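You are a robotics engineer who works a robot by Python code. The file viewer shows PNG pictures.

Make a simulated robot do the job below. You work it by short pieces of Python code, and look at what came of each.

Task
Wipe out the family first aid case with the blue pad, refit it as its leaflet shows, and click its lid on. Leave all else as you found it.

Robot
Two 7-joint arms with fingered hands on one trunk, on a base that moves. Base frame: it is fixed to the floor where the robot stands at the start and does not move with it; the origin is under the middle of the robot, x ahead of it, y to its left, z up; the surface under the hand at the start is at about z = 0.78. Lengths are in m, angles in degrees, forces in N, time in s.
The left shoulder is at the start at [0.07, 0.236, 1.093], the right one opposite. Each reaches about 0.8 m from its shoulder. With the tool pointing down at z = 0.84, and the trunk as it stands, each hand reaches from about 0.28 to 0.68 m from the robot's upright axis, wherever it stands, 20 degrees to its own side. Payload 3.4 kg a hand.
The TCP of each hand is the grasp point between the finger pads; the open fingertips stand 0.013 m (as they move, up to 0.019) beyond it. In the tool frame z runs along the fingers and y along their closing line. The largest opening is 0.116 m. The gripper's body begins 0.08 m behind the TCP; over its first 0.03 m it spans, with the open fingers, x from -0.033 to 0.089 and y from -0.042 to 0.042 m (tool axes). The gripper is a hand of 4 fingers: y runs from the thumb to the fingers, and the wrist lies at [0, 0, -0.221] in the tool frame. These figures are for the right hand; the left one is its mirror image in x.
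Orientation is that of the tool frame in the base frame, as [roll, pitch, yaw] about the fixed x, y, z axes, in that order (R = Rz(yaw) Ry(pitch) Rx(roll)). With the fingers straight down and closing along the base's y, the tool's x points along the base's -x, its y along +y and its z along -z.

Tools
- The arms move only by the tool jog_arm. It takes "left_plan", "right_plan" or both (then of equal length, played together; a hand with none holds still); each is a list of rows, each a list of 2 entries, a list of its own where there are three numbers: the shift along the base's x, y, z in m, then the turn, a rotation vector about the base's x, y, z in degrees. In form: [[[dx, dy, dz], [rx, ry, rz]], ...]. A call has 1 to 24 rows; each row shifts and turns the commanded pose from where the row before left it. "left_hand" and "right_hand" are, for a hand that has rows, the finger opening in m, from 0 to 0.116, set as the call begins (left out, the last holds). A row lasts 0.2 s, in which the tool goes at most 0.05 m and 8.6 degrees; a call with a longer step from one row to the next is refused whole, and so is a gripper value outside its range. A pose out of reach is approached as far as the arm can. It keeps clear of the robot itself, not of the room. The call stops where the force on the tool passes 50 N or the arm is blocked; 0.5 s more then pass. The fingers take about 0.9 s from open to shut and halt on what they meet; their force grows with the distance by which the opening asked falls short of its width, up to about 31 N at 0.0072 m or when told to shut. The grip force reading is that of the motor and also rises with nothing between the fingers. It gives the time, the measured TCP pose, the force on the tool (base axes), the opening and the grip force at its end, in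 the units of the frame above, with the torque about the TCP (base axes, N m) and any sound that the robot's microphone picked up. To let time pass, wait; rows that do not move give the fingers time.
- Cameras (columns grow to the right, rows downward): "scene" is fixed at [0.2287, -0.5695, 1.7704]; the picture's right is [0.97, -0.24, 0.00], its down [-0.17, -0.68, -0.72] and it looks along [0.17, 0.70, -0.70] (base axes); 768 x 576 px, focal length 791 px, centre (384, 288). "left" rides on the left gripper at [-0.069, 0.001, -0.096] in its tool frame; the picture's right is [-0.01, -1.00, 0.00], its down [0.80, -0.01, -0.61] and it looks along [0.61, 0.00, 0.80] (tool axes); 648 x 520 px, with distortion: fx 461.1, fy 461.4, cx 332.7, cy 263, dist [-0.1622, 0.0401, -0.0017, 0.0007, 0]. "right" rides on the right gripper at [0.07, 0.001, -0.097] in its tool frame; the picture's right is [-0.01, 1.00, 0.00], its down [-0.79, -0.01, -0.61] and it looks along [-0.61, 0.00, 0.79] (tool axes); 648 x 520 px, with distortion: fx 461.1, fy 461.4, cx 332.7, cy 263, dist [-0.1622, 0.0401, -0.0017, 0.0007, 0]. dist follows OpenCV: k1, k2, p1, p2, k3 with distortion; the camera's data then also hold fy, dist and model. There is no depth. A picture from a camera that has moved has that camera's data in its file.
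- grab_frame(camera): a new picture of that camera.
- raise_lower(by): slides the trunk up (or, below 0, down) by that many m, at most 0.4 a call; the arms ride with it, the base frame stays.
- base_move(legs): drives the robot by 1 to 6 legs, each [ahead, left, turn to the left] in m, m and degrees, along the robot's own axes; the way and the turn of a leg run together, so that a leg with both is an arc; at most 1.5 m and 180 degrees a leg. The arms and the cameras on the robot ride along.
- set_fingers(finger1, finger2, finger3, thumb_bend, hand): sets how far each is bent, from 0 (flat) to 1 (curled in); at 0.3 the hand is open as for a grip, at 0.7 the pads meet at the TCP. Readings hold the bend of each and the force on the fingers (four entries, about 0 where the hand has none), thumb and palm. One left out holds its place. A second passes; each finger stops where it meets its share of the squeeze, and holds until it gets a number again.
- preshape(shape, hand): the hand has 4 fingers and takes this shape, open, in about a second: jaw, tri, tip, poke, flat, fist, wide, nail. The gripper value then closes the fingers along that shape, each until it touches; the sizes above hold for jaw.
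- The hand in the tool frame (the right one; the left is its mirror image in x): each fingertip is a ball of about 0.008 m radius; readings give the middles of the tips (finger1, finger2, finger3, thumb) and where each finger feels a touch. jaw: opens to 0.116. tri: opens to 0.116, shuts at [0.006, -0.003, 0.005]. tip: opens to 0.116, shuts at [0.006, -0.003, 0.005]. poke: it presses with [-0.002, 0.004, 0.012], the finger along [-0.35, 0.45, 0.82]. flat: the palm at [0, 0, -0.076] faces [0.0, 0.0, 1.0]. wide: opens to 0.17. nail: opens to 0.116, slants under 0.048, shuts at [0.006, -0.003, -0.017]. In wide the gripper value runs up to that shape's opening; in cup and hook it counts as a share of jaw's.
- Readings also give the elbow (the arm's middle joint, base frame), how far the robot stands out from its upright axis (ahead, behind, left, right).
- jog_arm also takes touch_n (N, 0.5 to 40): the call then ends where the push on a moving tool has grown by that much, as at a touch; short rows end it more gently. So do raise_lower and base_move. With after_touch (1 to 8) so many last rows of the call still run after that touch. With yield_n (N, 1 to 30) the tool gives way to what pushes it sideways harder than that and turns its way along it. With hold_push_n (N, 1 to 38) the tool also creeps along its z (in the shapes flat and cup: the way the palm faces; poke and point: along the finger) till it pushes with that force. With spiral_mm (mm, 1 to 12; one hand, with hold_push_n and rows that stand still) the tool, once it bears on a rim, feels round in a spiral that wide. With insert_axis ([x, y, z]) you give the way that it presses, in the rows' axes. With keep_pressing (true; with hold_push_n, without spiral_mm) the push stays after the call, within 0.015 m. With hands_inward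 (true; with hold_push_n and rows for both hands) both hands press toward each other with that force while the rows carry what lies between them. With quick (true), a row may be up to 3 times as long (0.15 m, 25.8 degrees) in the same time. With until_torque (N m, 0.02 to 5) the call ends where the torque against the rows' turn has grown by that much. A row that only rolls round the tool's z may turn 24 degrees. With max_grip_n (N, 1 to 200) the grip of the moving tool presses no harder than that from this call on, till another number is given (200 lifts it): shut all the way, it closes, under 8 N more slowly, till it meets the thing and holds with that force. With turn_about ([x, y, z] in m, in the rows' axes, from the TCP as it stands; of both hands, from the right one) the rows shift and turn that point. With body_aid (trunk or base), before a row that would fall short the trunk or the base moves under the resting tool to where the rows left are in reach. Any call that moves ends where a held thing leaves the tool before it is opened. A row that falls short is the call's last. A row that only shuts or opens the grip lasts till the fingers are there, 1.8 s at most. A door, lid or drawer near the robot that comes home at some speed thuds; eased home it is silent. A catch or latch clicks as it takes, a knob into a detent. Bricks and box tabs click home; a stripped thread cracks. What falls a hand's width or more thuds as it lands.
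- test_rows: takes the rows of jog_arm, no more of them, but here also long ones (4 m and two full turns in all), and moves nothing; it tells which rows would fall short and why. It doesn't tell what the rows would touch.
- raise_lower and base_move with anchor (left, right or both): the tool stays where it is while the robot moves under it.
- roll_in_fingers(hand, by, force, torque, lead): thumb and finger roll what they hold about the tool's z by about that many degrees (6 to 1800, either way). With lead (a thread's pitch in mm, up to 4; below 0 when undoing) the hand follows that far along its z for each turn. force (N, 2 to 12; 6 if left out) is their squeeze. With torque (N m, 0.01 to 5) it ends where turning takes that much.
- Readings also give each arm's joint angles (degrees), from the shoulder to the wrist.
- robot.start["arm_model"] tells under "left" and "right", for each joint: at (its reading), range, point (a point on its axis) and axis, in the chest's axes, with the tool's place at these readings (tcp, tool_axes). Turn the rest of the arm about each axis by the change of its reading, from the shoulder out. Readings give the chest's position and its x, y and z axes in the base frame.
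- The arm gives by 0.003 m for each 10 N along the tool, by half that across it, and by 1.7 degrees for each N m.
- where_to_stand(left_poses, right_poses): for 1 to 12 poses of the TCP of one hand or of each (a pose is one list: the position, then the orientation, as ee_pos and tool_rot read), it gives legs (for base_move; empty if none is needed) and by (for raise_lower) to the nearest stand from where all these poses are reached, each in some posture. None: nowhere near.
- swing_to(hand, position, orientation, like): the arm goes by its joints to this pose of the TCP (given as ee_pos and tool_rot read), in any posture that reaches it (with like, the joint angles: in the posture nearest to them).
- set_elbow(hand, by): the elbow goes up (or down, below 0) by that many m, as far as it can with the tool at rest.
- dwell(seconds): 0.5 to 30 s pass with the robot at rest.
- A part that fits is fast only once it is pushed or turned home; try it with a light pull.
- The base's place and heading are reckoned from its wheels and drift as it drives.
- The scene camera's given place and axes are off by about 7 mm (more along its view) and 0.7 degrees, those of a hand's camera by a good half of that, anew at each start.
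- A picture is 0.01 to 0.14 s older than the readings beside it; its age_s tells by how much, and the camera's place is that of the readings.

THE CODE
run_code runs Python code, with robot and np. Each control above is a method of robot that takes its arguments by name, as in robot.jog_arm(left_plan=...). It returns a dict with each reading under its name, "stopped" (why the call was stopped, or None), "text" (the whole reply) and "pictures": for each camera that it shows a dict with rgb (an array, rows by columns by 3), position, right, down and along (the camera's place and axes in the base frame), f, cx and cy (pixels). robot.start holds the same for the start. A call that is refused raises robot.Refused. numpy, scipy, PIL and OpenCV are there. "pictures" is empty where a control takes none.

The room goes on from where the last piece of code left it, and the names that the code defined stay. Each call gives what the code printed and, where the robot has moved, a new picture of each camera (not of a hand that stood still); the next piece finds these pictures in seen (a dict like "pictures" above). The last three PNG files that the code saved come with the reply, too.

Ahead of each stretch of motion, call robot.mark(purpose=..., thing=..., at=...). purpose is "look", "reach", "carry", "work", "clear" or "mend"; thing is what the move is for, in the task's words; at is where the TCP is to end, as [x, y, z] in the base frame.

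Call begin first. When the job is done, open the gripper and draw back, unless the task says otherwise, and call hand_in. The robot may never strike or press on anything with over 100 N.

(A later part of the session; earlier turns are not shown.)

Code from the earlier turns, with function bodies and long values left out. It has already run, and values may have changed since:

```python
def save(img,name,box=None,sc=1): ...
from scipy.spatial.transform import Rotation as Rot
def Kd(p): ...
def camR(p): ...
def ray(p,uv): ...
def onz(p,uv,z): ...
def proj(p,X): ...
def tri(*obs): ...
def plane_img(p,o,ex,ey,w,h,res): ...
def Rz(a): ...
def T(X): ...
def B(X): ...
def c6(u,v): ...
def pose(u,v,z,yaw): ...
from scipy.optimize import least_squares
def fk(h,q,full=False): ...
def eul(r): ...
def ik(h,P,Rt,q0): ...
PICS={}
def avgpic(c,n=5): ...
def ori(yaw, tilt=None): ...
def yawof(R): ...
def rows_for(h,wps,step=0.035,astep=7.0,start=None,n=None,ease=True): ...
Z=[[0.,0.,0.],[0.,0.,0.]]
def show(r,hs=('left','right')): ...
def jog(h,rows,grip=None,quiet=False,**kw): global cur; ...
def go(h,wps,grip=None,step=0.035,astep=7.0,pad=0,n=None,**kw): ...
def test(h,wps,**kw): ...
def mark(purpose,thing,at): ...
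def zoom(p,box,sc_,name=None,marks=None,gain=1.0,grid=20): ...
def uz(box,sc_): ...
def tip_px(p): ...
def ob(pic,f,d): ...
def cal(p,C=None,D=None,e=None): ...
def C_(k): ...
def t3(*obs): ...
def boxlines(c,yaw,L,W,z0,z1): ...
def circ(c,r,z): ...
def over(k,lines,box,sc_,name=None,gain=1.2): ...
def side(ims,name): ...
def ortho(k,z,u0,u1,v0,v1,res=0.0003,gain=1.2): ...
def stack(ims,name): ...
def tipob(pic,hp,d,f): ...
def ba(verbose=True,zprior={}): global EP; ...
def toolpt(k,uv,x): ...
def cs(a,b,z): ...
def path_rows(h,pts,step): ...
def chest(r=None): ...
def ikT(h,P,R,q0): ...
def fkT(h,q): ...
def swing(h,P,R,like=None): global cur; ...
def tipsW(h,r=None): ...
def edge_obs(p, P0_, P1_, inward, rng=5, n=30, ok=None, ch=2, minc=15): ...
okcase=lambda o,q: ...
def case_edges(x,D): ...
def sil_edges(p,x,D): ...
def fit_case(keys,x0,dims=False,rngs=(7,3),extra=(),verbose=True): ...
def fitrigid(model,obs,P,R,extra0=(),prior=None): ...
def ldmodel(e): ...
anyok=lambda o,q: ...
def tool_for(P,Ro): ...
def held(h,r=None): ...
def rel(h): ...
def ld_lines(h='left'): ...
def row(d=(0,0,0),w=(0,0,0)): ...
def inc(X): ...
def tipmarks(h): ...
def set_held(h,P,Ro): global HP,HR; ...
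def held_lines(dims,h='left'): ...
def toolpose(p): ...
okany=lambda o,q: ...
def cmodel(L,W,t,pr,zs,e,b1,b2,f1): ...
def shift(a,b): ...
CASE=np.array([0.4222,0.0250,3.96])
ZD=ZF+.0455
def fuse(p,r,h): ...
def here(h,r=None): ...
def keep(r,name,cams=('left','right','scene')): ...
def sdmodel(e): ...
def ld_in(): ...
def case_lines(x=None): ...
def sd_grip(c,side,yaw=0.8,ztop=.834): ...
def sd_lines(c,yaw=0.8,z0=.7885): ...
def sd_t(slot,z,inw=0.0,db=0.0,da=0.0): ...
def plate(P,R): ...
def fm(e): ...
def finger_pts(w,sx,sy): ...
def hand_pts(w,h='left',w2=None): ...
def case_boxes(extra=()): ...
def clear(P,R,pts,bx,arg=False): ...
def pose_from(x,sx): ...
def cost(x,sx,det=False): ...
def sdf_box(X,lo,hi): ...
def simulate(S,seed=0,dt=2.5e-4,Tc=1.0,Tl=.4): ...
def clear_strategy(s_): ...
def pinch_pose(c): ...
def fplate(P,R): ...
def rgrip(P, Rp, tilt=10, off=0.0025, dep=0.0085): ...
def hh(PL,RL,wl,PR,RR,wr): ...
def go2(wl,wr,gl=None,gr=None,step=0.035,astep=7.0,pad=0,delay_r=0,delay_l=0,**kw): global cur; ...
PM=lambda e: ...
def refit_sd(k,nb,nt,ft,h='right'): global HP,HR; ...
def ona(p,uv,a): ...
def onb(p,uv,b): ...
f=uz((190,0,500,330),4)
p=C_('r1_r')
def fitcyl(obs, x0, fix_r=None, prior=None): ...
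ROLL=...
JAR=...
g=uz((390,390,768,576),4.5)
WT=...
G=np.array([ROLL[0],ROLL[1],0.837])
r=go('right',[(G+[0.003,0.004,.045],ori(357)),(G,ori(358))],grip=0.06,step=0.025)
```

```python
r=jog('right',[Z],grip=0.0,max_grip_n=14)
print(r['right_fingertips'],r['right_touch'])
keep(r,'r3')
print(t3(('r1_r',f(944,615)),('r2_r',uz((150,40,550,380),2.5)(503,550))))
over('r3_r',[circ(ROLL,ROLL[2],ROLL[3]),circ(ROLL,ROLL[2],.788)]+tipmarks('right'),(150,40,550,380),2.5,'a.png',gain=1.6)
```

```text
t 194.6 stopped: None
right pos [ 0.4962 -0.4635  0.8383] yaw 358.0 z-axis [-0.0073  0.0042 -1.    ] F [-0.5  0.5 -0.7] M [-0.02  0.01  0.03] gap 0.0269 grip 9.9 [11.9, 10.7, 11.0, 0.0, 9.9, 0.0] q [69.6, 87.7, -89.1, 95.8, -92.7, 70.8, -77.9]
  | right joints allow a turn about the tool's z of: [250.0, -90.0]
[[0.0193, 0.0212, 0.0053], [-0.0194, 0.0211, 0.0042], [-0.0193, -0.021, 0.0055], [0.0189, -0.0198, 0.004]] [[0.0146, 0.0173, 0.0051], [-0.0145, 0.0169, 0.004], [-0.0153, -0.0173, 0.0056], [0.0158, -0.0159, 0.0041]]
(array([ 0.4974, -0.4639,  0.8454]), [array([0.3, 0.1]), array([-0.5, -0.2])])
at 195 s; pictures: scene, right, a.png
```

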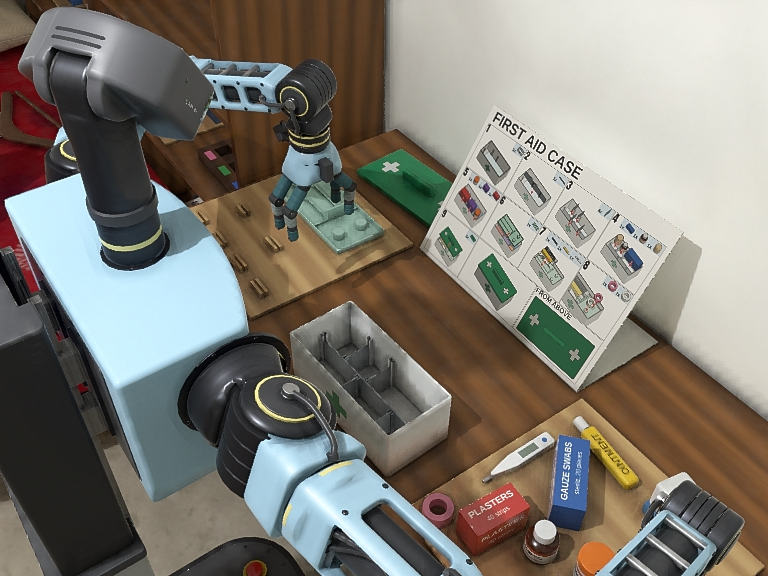

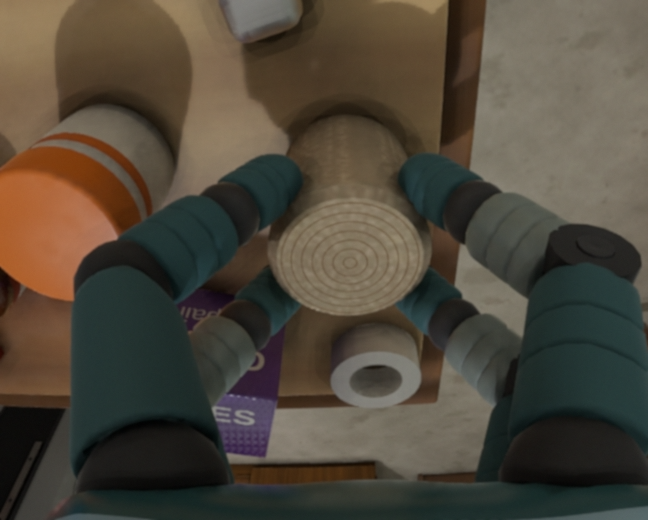

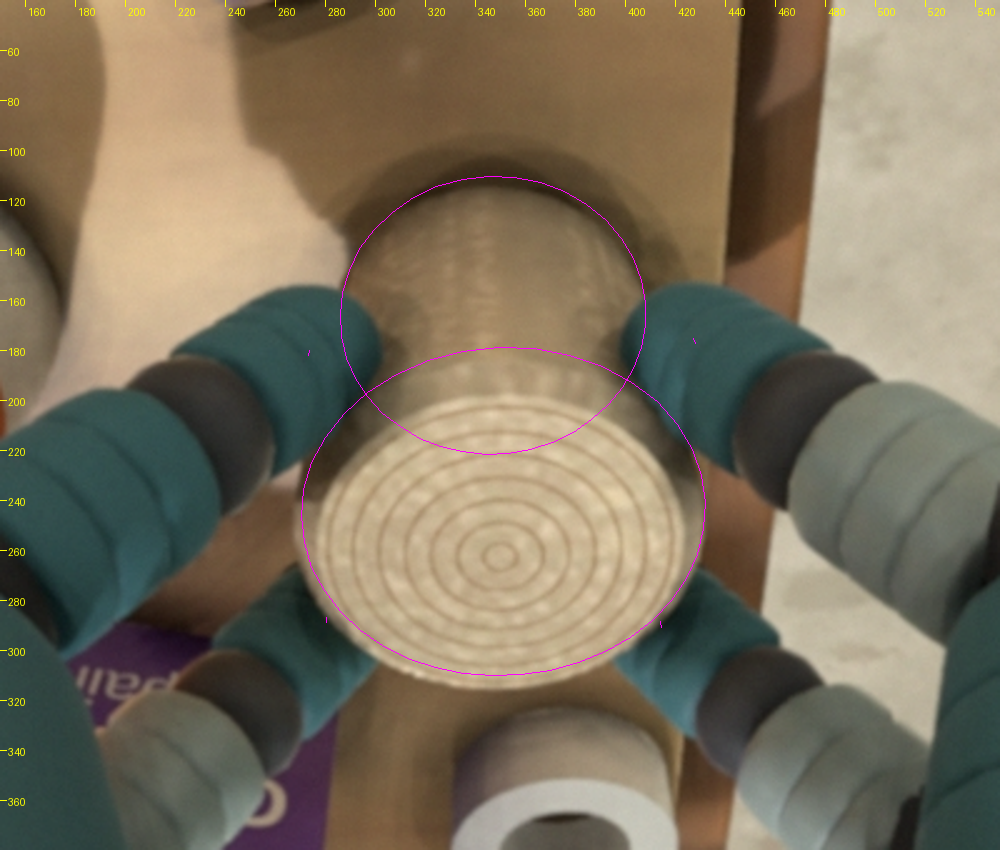

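```python
from scipy.optimize import minimize
def cyl_pts(r,z0,z1,n=24,m=14):
    a=np.linspace(0,2*np.pi,n,endpoint=False)
    return np.array([(r*np.cos(t),r*np.sin(t),z,0) for t in a for z in np.linspace(z0,z1,m)])
BX=case_boxes()
def best(cp_,hp,c0,lean,yaw,tc=0.002,th=0.0012,zr=np.arange(.90,.83,-.001),rng=.008,bx=None,zb=.0503):
    bx=BX if bx is None else bx
    R=ori(yaw,lean); out=None
    for z in zr:
        bb=(-1,None)
        for da in np.arange(-rng,rng+1e-4,.001):
            for db in np.arange(-rng,rng+1e-4,.001):
                P=np.array([c0[0]+da,c0[1]+db,0])-R[:,2]*zb; P[2]=z
                m=clear(P,R,hp,bx)-th
                if m<bb[0]: continue
                m=min(m,clear(P,R,cp_,bx)-tc)
                if m>bb[0]: bb=(m,P,(P+R[:,2]*zb))
        if bb[0]<0: break
        out=bb
    return out
hp=hand_pts(.0255,'right'); hp=hp[hp[:,2]>-.04]; cp_=cyl_pts(.0226,.025,.0503,16,8)
for lean in [(0,0,0),(5,-3,0),(8,-4,0),(10,-5,0),(12,-5,0)]:
    print(lean,best(cp_,hp,(.0285,.093),lean,360,zr=np.arange(.894,.84,-.002),rng=.004))
```

```text
(0, 0, 0) (np.float64(0.00010053761886918955), array([0.0245, 0.089 , 0.892 ]), array([0.0245, 0.089 , 0.8417]))
(5, -3, 0) (np.float64(0.0007323090069190263), array([0.0219, 0.0846, 0.886 ]), array([0.0245, 0.089 , 0.836 ]))
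(8, -4, 0) (np.float64(0.000924732815141595), array([0.023, 0.084, 0.884]), array([0.0265, 0.091 , 0.8343]))
(10, -5, 0) (np.float64(0.00041631061613555016), array([0.0221, 0.0823, 0.88  ]), array([0.0265, 0.091 , 0.8307]))
(12, -5, 0) (np.float64(0.0006900008203418861), array([0.0231, 0.0816, 0.876 ]), array([0.0275, 0.092 , 0.827 ]))
at 195 s; pictures: none, as the robot has not moved
```

```python
QC=Rz(CASE[2])
def cpose(a,b,z,yaw,lean=None): return cs(a,b,z),QC@ori(yaw,lean)
p,R=here('right')
HP=np.array([0,0,-.005]); HR=np.diag([1.,-1,-1])
Pe,Re=cpose(.0221,.0823,.880,360,(10,-5,0))
mark('carry','bandage roll',Pe)
wr=[(p+[0,0,.06],R),(p+[-.005,.04,.115],R),(np.array([.455,-.10,.96]),QC@ori(360,(5,-2,0))),(Pe+[0,0,.062],Re)]
r=go('right',wr,step=0.04)
keep(r,'r4')
def cyl_lines(r_,h_,h='right'):
    P,R=held(h); return [P+circ((0,0),r_,z)@R.T for z in (0,-h_)]
def comp_lines(a0,a1,b0,b1,z=ZD): 
    c=[cs(a0,b0,z),cs(a1,b0,z),cs(a1,b1,z),cs(a0,b1,z),cs(a0,b0,z)]; return [np.linspace(x,y,8) for x,y in zip(c[:-1],c[1:])]
over('r4_r',cyl_lines(.0226,.055)+case_lines()+comp_lines(.0015,.0553,.0657,.12),(100,0,600,380),2,'a.png',gain=1.6)
over('r4_l',cyl_lines(.0226,.055)+case_lines(),(150,240,400,480),4,'c.png',gain=1.3)
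```

```text
t 199.6 stopped: None
right pos [0.439  0.1086 0.9415] yaw 3.3 z-axis [ 0.079   0.1774 -0.981 ] F [ 0.6 -0.2  0.4] M [ 0.03 -0.01  0.02] gap 0.0263 grip 10.1 [12.3, 11.2, 13.0, 0.0, 11.6, 0.0] q [80.5, 11.7, -85.4, 109.4, -104.1, 86.0, 4.6]
  | right joints allow a turn about the tool's z of: [180.0, -170.0]
at 200 s; pictures: scene, right, a.png, c.png
```

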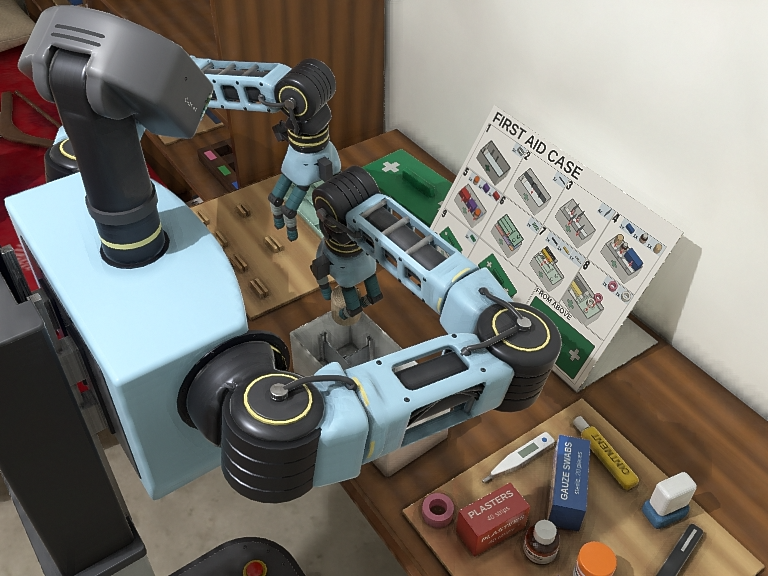

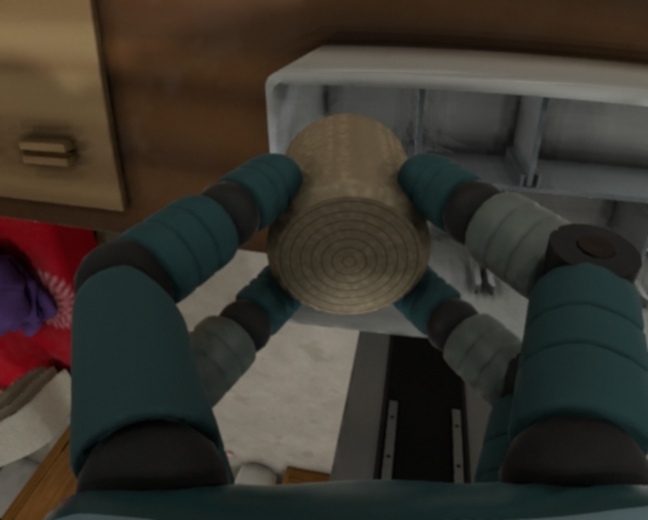

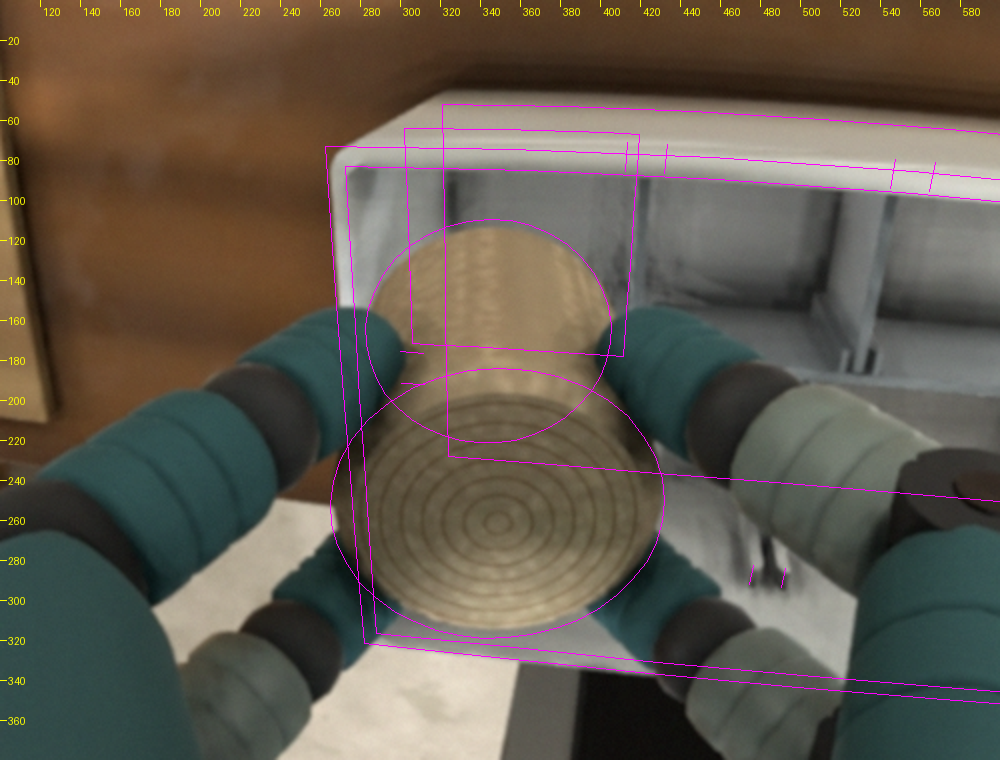

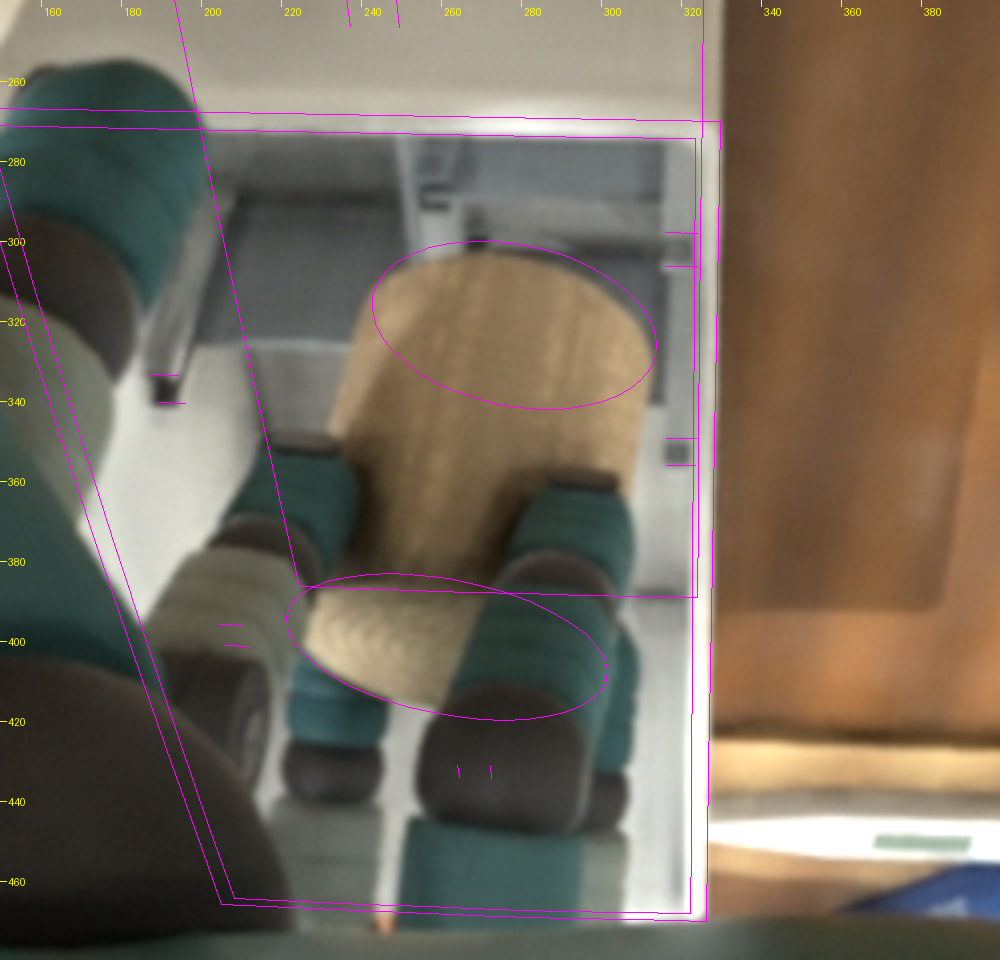

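```python
Pe,Re=cpose(.0222,.0818,.880,360,(10,-5,0))
r=go('right',[(Pe,Re)],step=0.012,touch_n=2.5)
keep(r,'r5'); print(inc(here('right')[0]))
over('r5_r',cyl_lines(.0226,.055)+case_lines()+comp_lines(.0015,.0553,.0657,.12),(100,0,600,380),2,'a.png',gain=1.6)
```

```text
t 202.7 stopped: None
right pos [0.4389 0.108  0.88  ] yaw 3.8 z-axis [ 0.0756  0.177  -0.9813] F [-0.2 -0.3  0.4] M [-0.    0.02 -0.03] gap 0.0264 grip 10.1 [12.3, 11.2, 12.9, 0.0, 11.5, 0.0] q [75.4, 12.2, -91.7, 107.5, -110.8, 80.1, 3.4]
  | right joints allow a turn about the tool's z of: [200.0, -180.0]
[0.0224 0.0817 0.88  ]
at 203 s; pictures: scene, right, a.png
```

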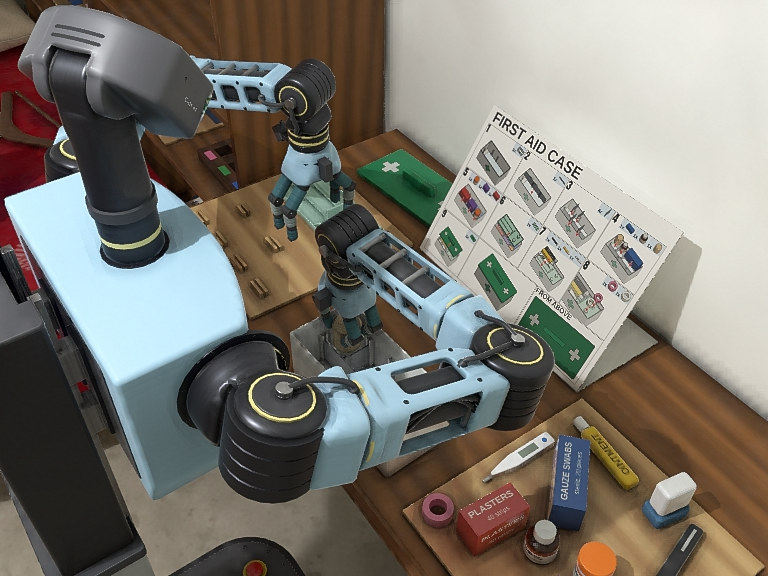

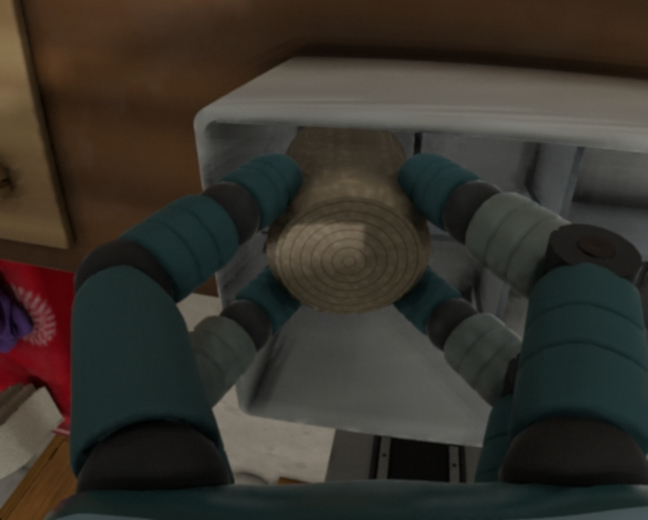

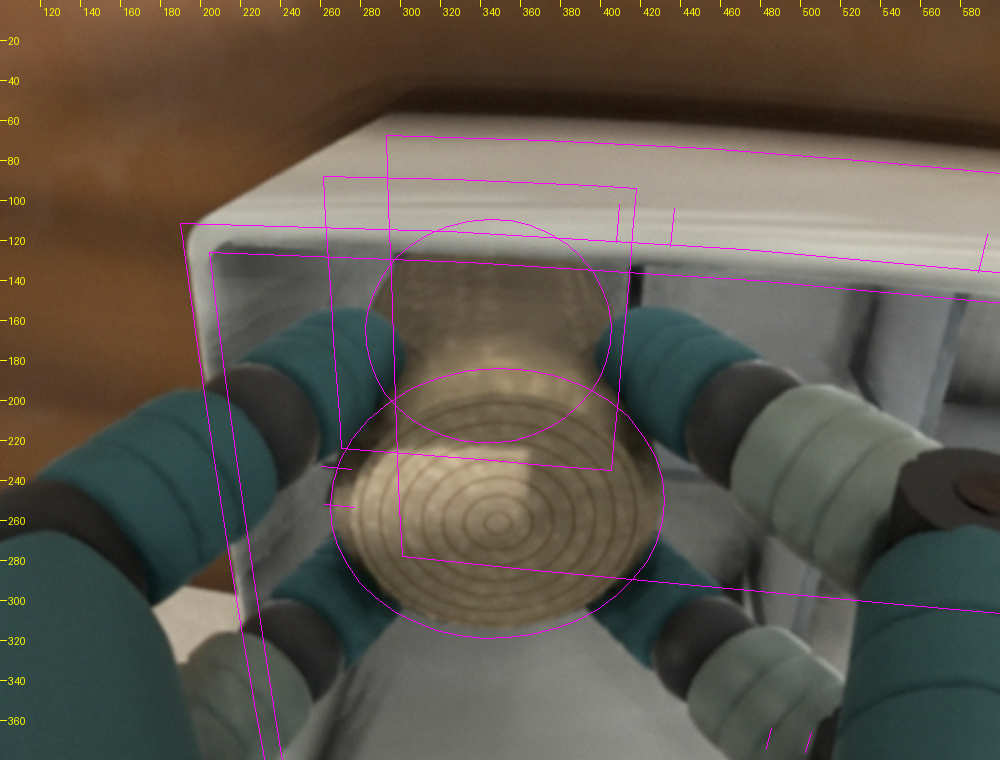

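```python
mark('clear','bandage roll',here('right')[0]+[0,-.02,.07])
r=jog('right',[Z]*3,grip=0.036)
keep(r,'r6')
zoom(PICS['r6_r'],(150,80,550,380),2.5,'a.png',gain=1.8)
```

```text
t 204.0 stopped: None
right pos [0.4391 0.108  0.8801] yaw 3.8 z-axis [ 0.0768  0.1771 -0.9812] F [ 0.2 -0.2  0.4] M [ 0.    0.   -0.01] gap 0.0349 grip 0.0 [0.0, 0.1, 0.0, 0.1, 0.0, 0.0] q [75.4, 12.2, -91.7, 107.5, -110.8, 80.1, 3.4]
  | right joints allow a turn about the tool's z of: [200.0, -180.0]
at 204 s; pictures: scene, right, a.png
```

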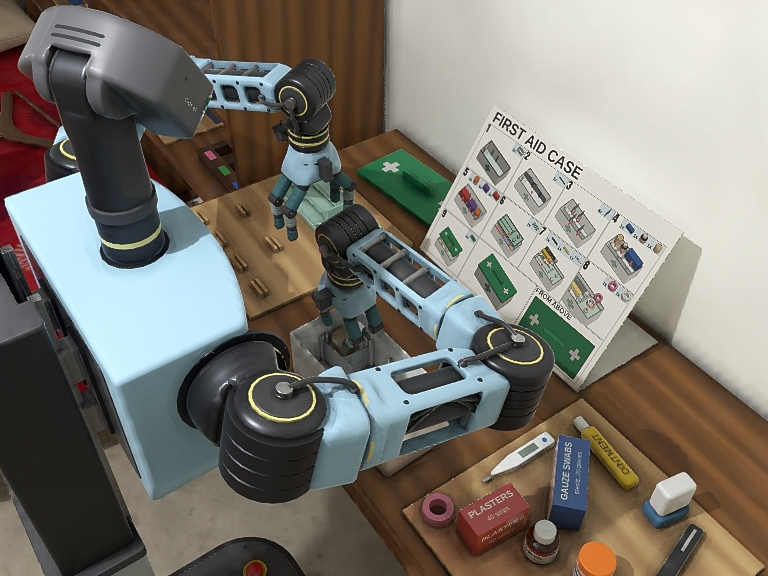

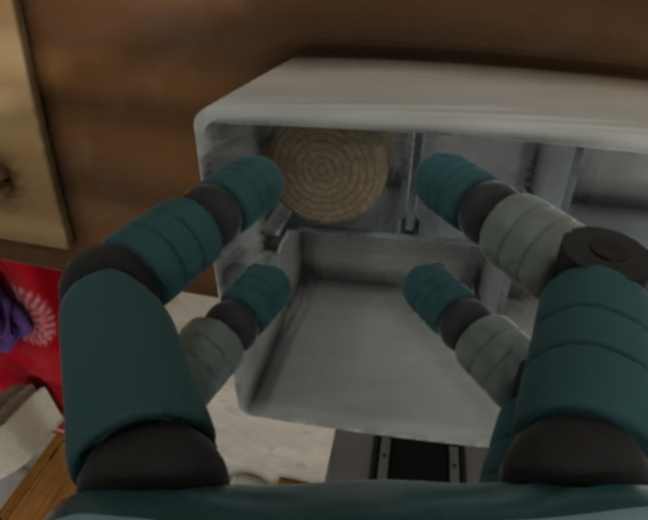

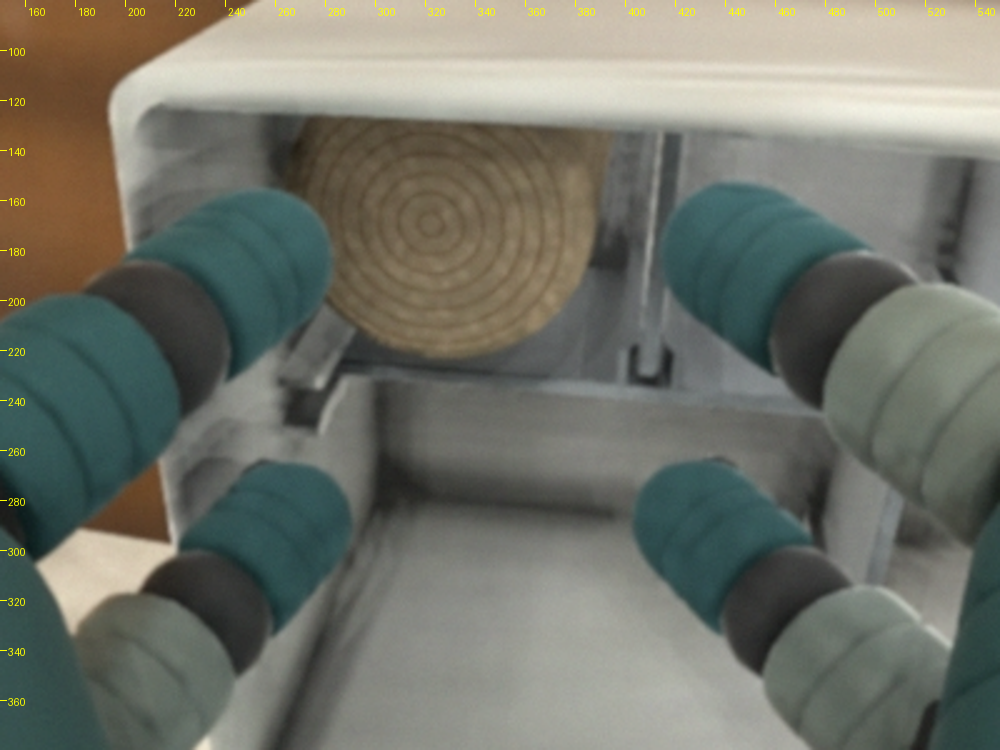

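```python
print('roll top',inc(onz(C_('r6_r'),uz((150,80,550,380),2.5)(430,223),.8405)))
g=uz((390,390,768,576),4.5); ps=C_('h7_s')
gz=np.array([onz(ps,g(*q),.842) for q in [(763,202),(901,229),(882,543),(731,516)]]); print(gz.round(4))
pl_=np.array([onz(ps,g(*q),.842) for q in [(313,538),(540,417),(630,520),(393,657)]]); print(pl_.round(4))
zoom(PICS['l1_r'],(300,0,460,280),4,'a.png',gain=1.4)
pr=C_('l1_r')
def rect(c):
    c=np.array(c)[:,:2]; m=c.mean(0); e1=(c[1]-c[0]+c[2]-c[3])/2; e2=(c[3]-c[0]+c[2]-c[1])/2
    if np.linalg.norm(e1)<np.linalg.norm(e2): e1,e2=e2,e1
    return np.r_[m,np.degrees(np.arctan2(e1[1],e1[0]))%180,np.linalg.norm(e1),np.linalg.norm(e2)]
GZ=rect(gz); PLS=rect(pl_); GLV=rect([onz(C_('r1_r'),f(*q),.842) for q in [(306,1028),(782,1040),(748,1254),(314,1238)]])
print(GZ,PLS,GLV)
side([over('l1_r',boxlines(GZ,GZ[2],GZ[3],GZ[4],.788,.842),(300,0,460,280),4,gain=1.4),over('r1_r',boxlines(GZ,GZ[2],GZ[3],GZ[4],.788,.842)+boxlines(PLS,PLS[2],PLS[3],PLS[4],.788,.842)+[circ((.4819,-.3099),.023,.788),circ((.4819,-.3099),.013,.84)],(0,0,260,330),3.4,gain=1.6)],'a.png')
```

```text
roll top [0.0302 0.0967 0.8405]
[[ 0.5956 -0.2115  0.842 ]
 [ 0.6249 -0.2433  0.842 ]
 [ 0.5411 -0.3206  0.842 ]
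 [ 0.5101 -0.2893  0.842 ]]
[[ 0.4027 -0.2267  0.842 ]
 [ 0.485  -0.2324  0.842 ]
 [ 0.4843 -0.2738  0.842 ]
 [ 0.3984 -0.2694  0.842 ]]
[ 0.5679 -0.2662 42.4856  0.1148  0.0436] [  0.4426  -0.2506 176.5962   0.0843   0.0422] [ 0.4199 -0.3964 76.7905  0.07    0.0427]
at 204 s; pictures: a.png
```

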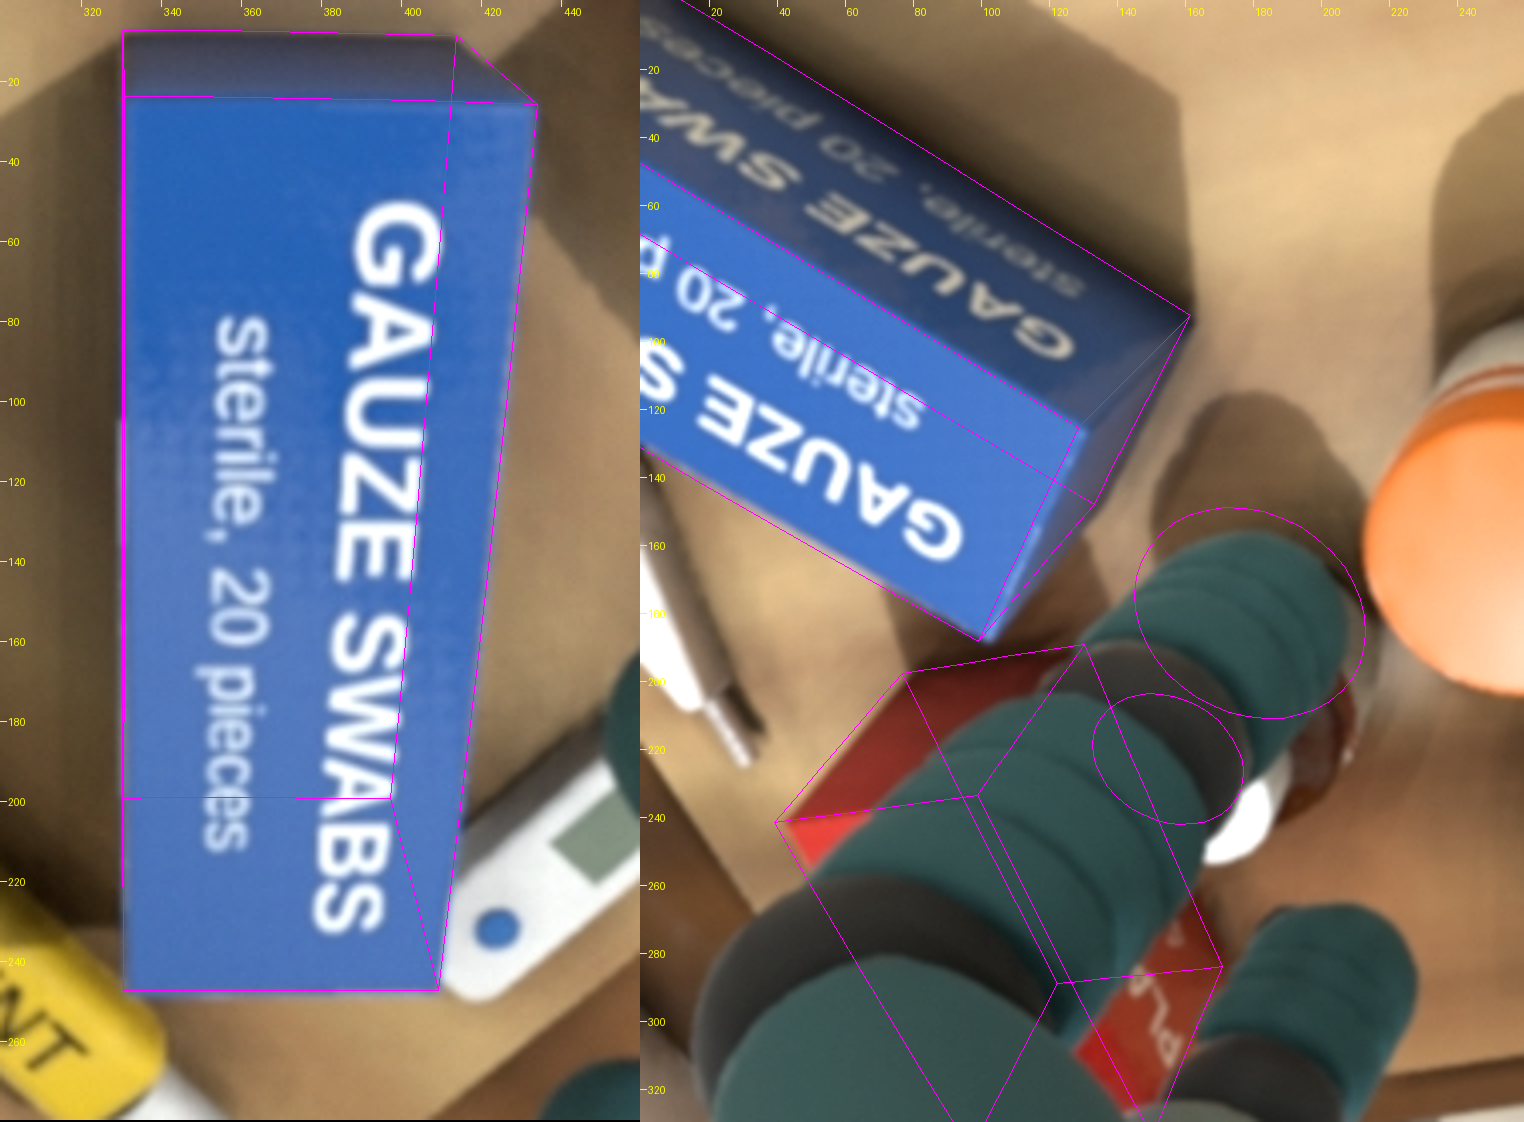

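```python
GZ[3]=.1155; GZ[4]=.043; PLS[3]=.0855; PLS[4]=.043; PLS[:2]=(.4424,-.2510); GLV[4]=.043
BOT=np.array([.4778,-.3120])
OB={'gauze':('b',GZ,.842),'plast':('b',PLS,.842),'gloves':('b',GLV,.842),'jar':('c',np.r_[JAR[:2],.0232],.842),'wt':('c',np.r_[WT[:2],.0218],.806),'pink':('c',np.array([.3961,-.1915,.0218]),.806),'pad':('b',np.array([.657,-.369,170.4,.06,.04]),.867)}
def oclear(P,R,pts,skip=()):
    X=P+pts[:,:3]@R.T; out={}
    for n,(t,x,zt) in OB.items():
        if n in skip: continue
        if t=='b':
            Y=(X-np.r_[x[:2],0])@Rz(x[2]); d=np.c_[np.abs(Y[:,0])-x[3]/2,np.abs(Y[:,1])-x[4]/2,Y[:,2]-zt]
        else: d=np.c_[np.linalg.norm(X[:,:2]-x[:2],axis=1)-x[2],X[:,2]-zt]
        out[n]=(np.linalg.norm(np.maximum(d,0),axis=1)+np.minimum(d.max(1),0)-pts[:,3]).min()
    k=min(out,key=out.get); return round(out[k],4),k
def pinch(c,z,yaw,tilt,sx=1):
    R=ori(yaw)@Rot.from_euler('y',-tilt*sx,degrees=True).as_matrix()
    return np.r_[c[:2],z]-R@np.array([.019*sx,0,.0045]),R
P_,R_=pinch(BOT,.836,360,6); print(P_,R_.round(2))
for yaw in (270,290,300,310,320,330,340,350,360,375,390):
    P_,R_=pinch(BOT,.836,yaw,6); print(yaw,oclear(P_,R_,hand_pts(.029,'right')),oclear(P_,R_,hand_pts(.021,'right',w2=.006)))
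for tilt in (0,4,6,8,12):
  for z in (.838,.840,.842):
    P_,R_=pinch((.0284,.0358),z,360,tilt); print(tilt,z,clear(P_,R_,hand_pts(.0205,'right',w2=.006),BX,True)[0],clear(P_,R_,hand_pts(.025,'right'),BX,True))
```

```text
[ 0.4594 -0.312   0.8425] [[ 0.99 -0.   -0.1 ]
 [-0.   -1.   -0.  ]
 [-0.1   0.   -0.99]]
270 (np.float64(-0.0067), 'plast') (np.float64(-0.0081), 'plast')
290 (np.float64(-0.0002), 'plast') (np.float64(-0.0078), 'plast')
300 (np.float64(-0.0084), 'plast') (np.float64(-0.0056), 'plast')
310 (np.float64(-0.01), 'plast') (np.float64(-0.0036), 'plast')
320 (np.float64(-0.01), 'plast') (np.float64(-0.0001), 'plast')
330 (np.float64(-0.01), 'plast') (np.float64(0.0036), 'plast')
340 (np.float64(-0.0093), 'plast') (np.float64(0.0044), 'plast')
350 (np.float64(-0.005), 'plast') (np.float64(0.0021), 'plast')
360 (np.float64(-0.0036), 'plast') (np.float64(0.0017), 'plast')
375 (np.float64(-0.0026), 'plast') (np.float64(0.0026), 'plast')
390 (np.float64(0.0006), 'plast') (np.float64(0.005), 'plast')
0 0.838 -0.0003 (np.float64(-0.0008), array([0.019, 0.025, 0.004, 0.008]), [[0.0, 0.006, 0.78], [0.055, 0.009, 0.831]])
0 0.84 0.0015 (np.float64(0.0012), array([0.019, 0.025, 0.004, 0.008]), [[0.0, 0.006, 0.78], [0.055, 0.009, 0.831]])
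0 0.842 0.0035 (np.float64(0.0031), array([0.019, 0.025, 0.004, 0.008]), [[0.0, 0.006, 0.78], [0.055, 0.009, 0.831]])
4 0.838 0.0014 (np.float64(-0.0008), array([0.019, 0.025, 0.004, 0.008]), [[0.0, 0.006, 0.78], [0.055, 0.009, 0.831]])
4 0.84 0.003 (np.float64(0.0012), array([0.019, 0.025, 0.004, 0.008]), [[0.0, 0.006, 0.78], [0.055, 0.009, 0.831]])
4 0.842 0.0047 (np.float64(0.0031), array([0.019, 0.025, 0.004, 0.008]), [[0.0, 0.006, 0.78], [0.055, 0.009, 0.831]])
6 0.838 0.0014 (np.float64(-0.0008), array([0.019, 0.025, 0.004, 0.008]), [[0.0, 0.006, 0.78], [0.055, 0.009, 0.831]])
6 0.84 0.003 (np.float64(0.0012), array([0.019, 0.025, 0.004, 0.008]), [[0.0, 0.006, 0.78], [0.055, 0.009, 0.831]])
6 0.842 0.0047 (np.float64(0.0031), array([0.019, 0.025, 0.004, 0.008]), [[0.0, 0.006, 0.78], [0.055, 0.009, 0.831]])
8 0.838 0.0014 (np.float64(-0.0008), array([0.019, 0.025, 0.004, 0.008]), [[0.0, 0.006, 0.78], [0.055, 0.009, 0.831]])
8 0.84 0.003 (np.float64(0.0012), array([0.019, 0.025, 0.004, 0.008]), [[0.0, 0.006, 0.78], [0.055, 0.009, 0.831]])
8 0.842 0.0047 (np.float64(0.0031), array([0.019, 0.025, 0.004, 0.008]), [[0.0, 0.006, 0.78], [0.055, 0.009, 0.831]])
12 0.838 0.0014 (np.float64(-0.0008), array([0.019, 0.025, 0.004, 0.008]), [[0.0, 0.006, 0.78], [0.055, 0.009, 0.831]])
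12 0.84 0.003 (np.float64(0.0012), array([0.019, 0.025, 0.004, 0.008]), [[0.0, 0.006, 0.78], [0.055, 0.009, 0.831]])
12 0.842 0.0047 (np.float64(0.0031), array([0.019, 0.025, 0.004, 0.008]), [[0.0, 0.006, 0.78], [0.055, 0.009, 0.831]])
at 204 s; pictures: none, as the robot has not moved
```

```python
for tilt in (8,12,15):
    print(tilt,[(yaw,oclear(*pinch(BOT,.837,yaw,tilt),hand_pts(.027,'right'))) for yaw in (350,360,370,380,390,400,410,420)])
    P_,R_=pinch((.0284,.0358),.841,360,tilt); hp=hand_pts(.025,'right'); print('  case',clear(P_,R_,hp[hp[:,2]<-.005],BX,True))
P_,R_=pinch(BOT,.837,400,10)
print(ikT('right',P_,R_,[69.6, 70, -89.1, 100, -92.7, 70.8, -90]))
```

```text
8 [(350, (np.float64(-0.002), 'plast')), (360, (np.float64(-0.0017), 'plast')), (370, (np.float64(-0.0013), 'plast')), (380, (np.float64(0.0), 'plast')), (390, (np.float64(0.0022), 'plast')), (400, (np.float64(0.0048), 'plast')), (410, (np.float64(0.003), 'jar')), (420, (np.float64(-0.0018), 'jar'))]
  case (np.float64(0.0104), array([ 0.019, -0.047, -0.04 ,  0.011]), [[0.055, -0.124, 0.78], [0.059, 0.124, 0.88]])
12 [(350, (np.float64(-0.0012), 'plast')), (360, (np.float64(-0.0018), 'plast')), (370, (np.float64(-0.0015), 'plast')), (380, (np.float64(-0.0003), 'plast')), (390, (np.float64(0.0018), 'plast')), (400, (np.float64(0.0042), 'plast')), (410, (np.float64(0.0043), 'jar')), (420, (np.float64(-0.0008), 'jar'))]
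  case (np.float64(0.0073), array([ 0.019, -0.047, -0.04 ,  0.011]), [[0.055, -0.124, 0.78], [0.059, 0.124, 0.88]])
15 [(350, (np.float64(-0.0011), 'plast')), (360, (np.float64(-0.0019), 'plast')), (370, (np.float64(-0.0016), 'plast')), (380, (np.float64(-0.0005), 'plast')), (390, (np.float64(0.0016), 'plast')), (400, (np.float64(0.0038), 'plast')), (410, (np.float64(0.0055), 'jar')), (420, (np.float64(0.0002), 'jar'))]
  case (np.float64(0.005), array([ 0.019, -0.047, -0.04 ,  0.011]), [[0.055, -0.124, 0.78], [0.059, 0.124, 0.88]])
(array([  68.2645,   76.735 ,  -86.4635,  115.855 , -102.1385,   86.4876,  -87.9908]), np.float64(0.0005508790820328507))
at 204 s; pictures: none, as the robot has not moved
```

```python
p,R=here('right')
PB,RB=pinch(BOT,.837,405,10)
mark('reach','bottle',PB)
wr=[(p+[-.002,-.006,.035],R),(p+[0,-.06,.06],R),(np.array([.455,-.2,.935]),ori(390)),(PB+[0,0,.045],RB)]
r=go('right',wr,step=0.04,grip=None)
keep(r,'b1')
over('b1_r',[circ(BOT,.014,.842),circ(BOT,.022,.788),circ(JAR,.0232,.842)]+boxlines(PLS,PLS[2],PLS[3],PLS[4],.788,.842),(130,0,560,330),2.6,'a.png',gain=1.6)
```

```text
t 207.7 stopped: None
right pos [ 0.4641 -0.3248  0.8896] yaw 44.8 z-axis [-0.1271 -0.1218 -0.9844] F [-0.1 -1.3 -0.1] M [ 0.05 -0.01 -0.03] gap 0.0352 grip 0.1 [0.0, 0.1, 0.0, 0.1, 0.0, 0.1] q [73.9, 79.4, -85.6, 119.0, -98.6, 91.6, -93.0]
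  | right joints allow a turn about the tool's z of: [260.0, -80.0]
at 208 s; pictures: scene, right, a.png
```

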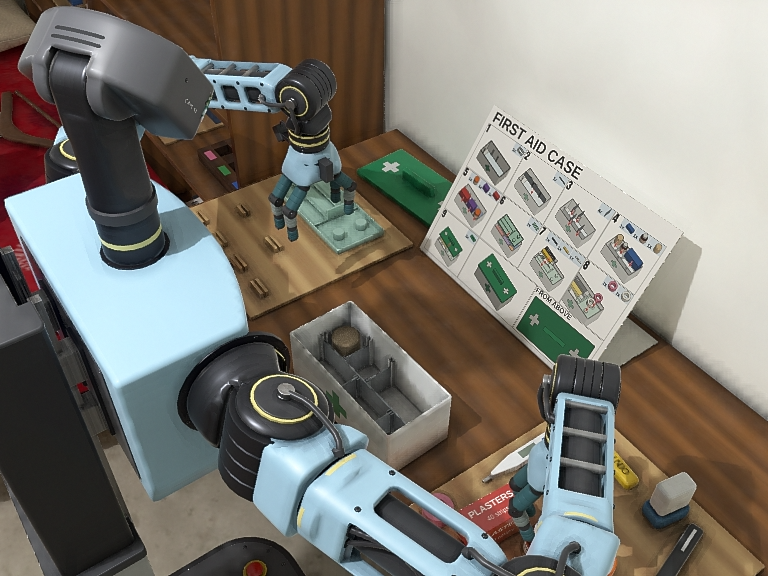

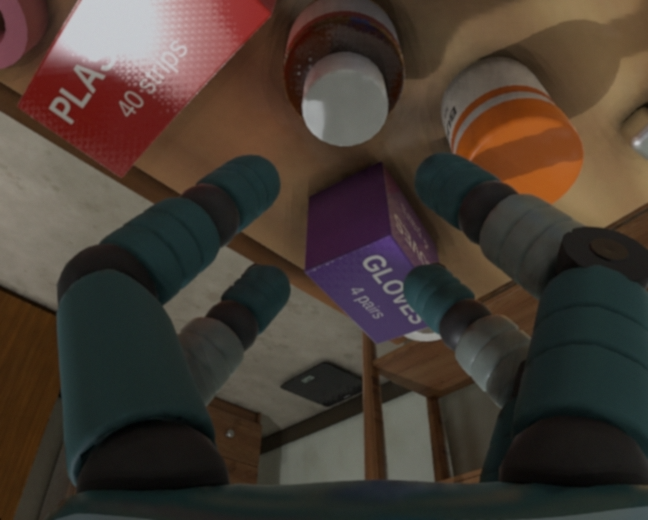

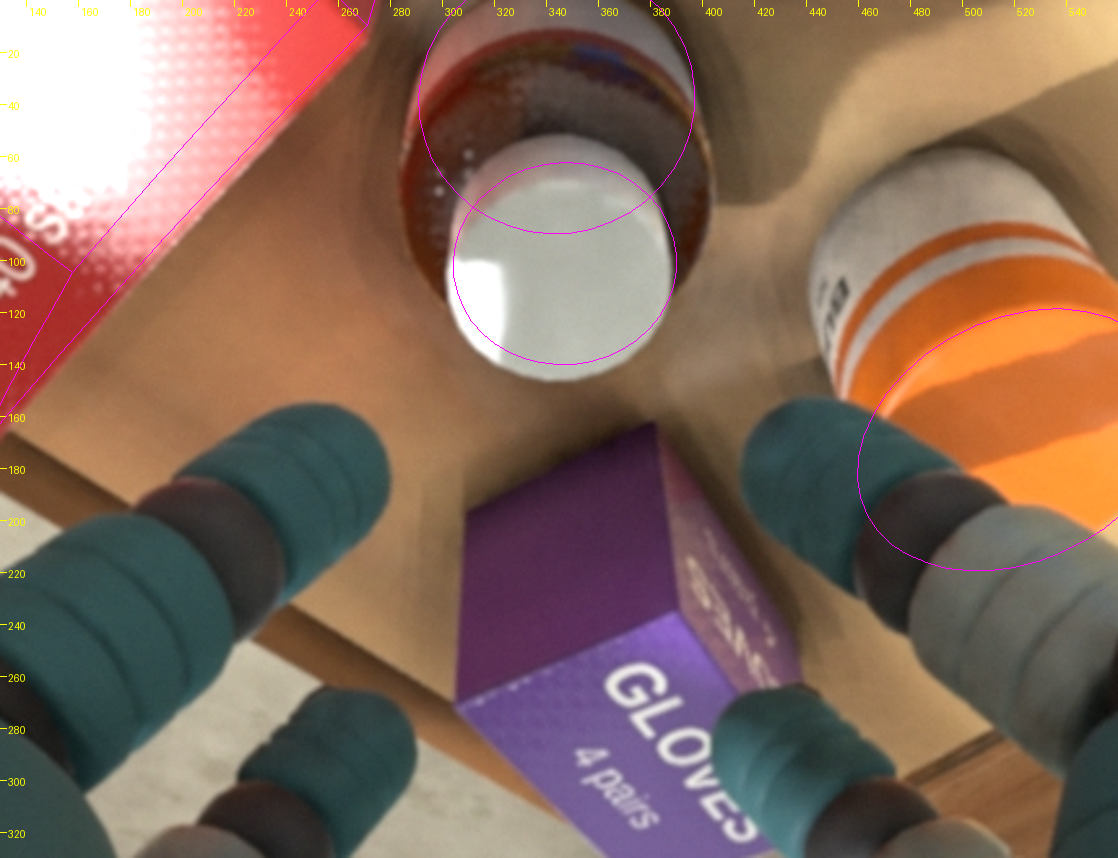

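```python
f1=uz((130,0,560,330),2.6)
BC_=fitcyl([('b1_r',None,[f1(*q) for q in [(446,280),(558,381),(672,272),(562,180),(478,208),(642,208),(475,345),(640,345)]]),('h7_s',None,[g(*q) for q in [(651,628),(700,583),(750,630),(700,673),(665,598),(737,600)]]),('r1_r',None,[(184,240),(178,249),(167,253),(183,230)])],[.477,-.312,.014,.842],prior=(.842,.001))
BOT=BC_[:2].copy()
for z in (.83,.828,.826): print(z,np.linalg.norm(onz(C_('b1_r'),f1(560,133),z)[:2]-BOT))
PB,RB=pinch(BOT,.8365,406,10); print(oclear(PB,RB,hand_pts(.0256,'right')))
r=go('right',[(PB,RB)],step=0.012,touch_n=2.5)
keep(r,'b2')
over('b2_r',[circ(BOT,BC_[2],BC_[3]),circ(BOT,.022,.788)]+tipmarks('right'),(200,40,500,330),3,'a.png',gain=1.6)
print(tipsW('right').round(4),tipsW('right')[[0,3]].mean(0))
```

```text
[ 0.4769 -0.3123  0.0141  0.8436] [ 0.3  0.6 -0.3 -0.8  0.  -0.5  0.3 -0.3  0.2  0.8  0.1 -0.3 -0.8  1.  -0.1 -0.2 -0.1  0.1  1.6]
0.83 0.013557002885763168
0.828 0.012748672089390161
0.826 0.011940521863238142
(np.float64(0.0071), 'plast')
t 210.1 stopped: None
right pos [ 0.4641 -0.325   0.8451] yaw 45.8 z-axis [-0.1184 -0.1217 -0.9855] F [0.2 0.3 0.6] M [ 0.02  0.02 -0.01] gap 0.0352 grip 0.1 [0.1, 0.1, 0.0, 0.1, 0.1, 0.0] q [69.1, 77.4, -88.3, 116.6, -103.4, 85.2, -93.4]
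  | right joints allow a turn about the tool's z of: [260.0, -80.0]
[[ 0.4955 -0.3303  0.8372]
 [ 0.4682 -0.3566  0.8435]
 [ 0.4316 -0.3213  0.8431]
 [ 0.4575 -0.2946  0.8384]] [ 0.4765 -0.3125  0.8378]
at 210 s; pictures: scene, right, a.png
```

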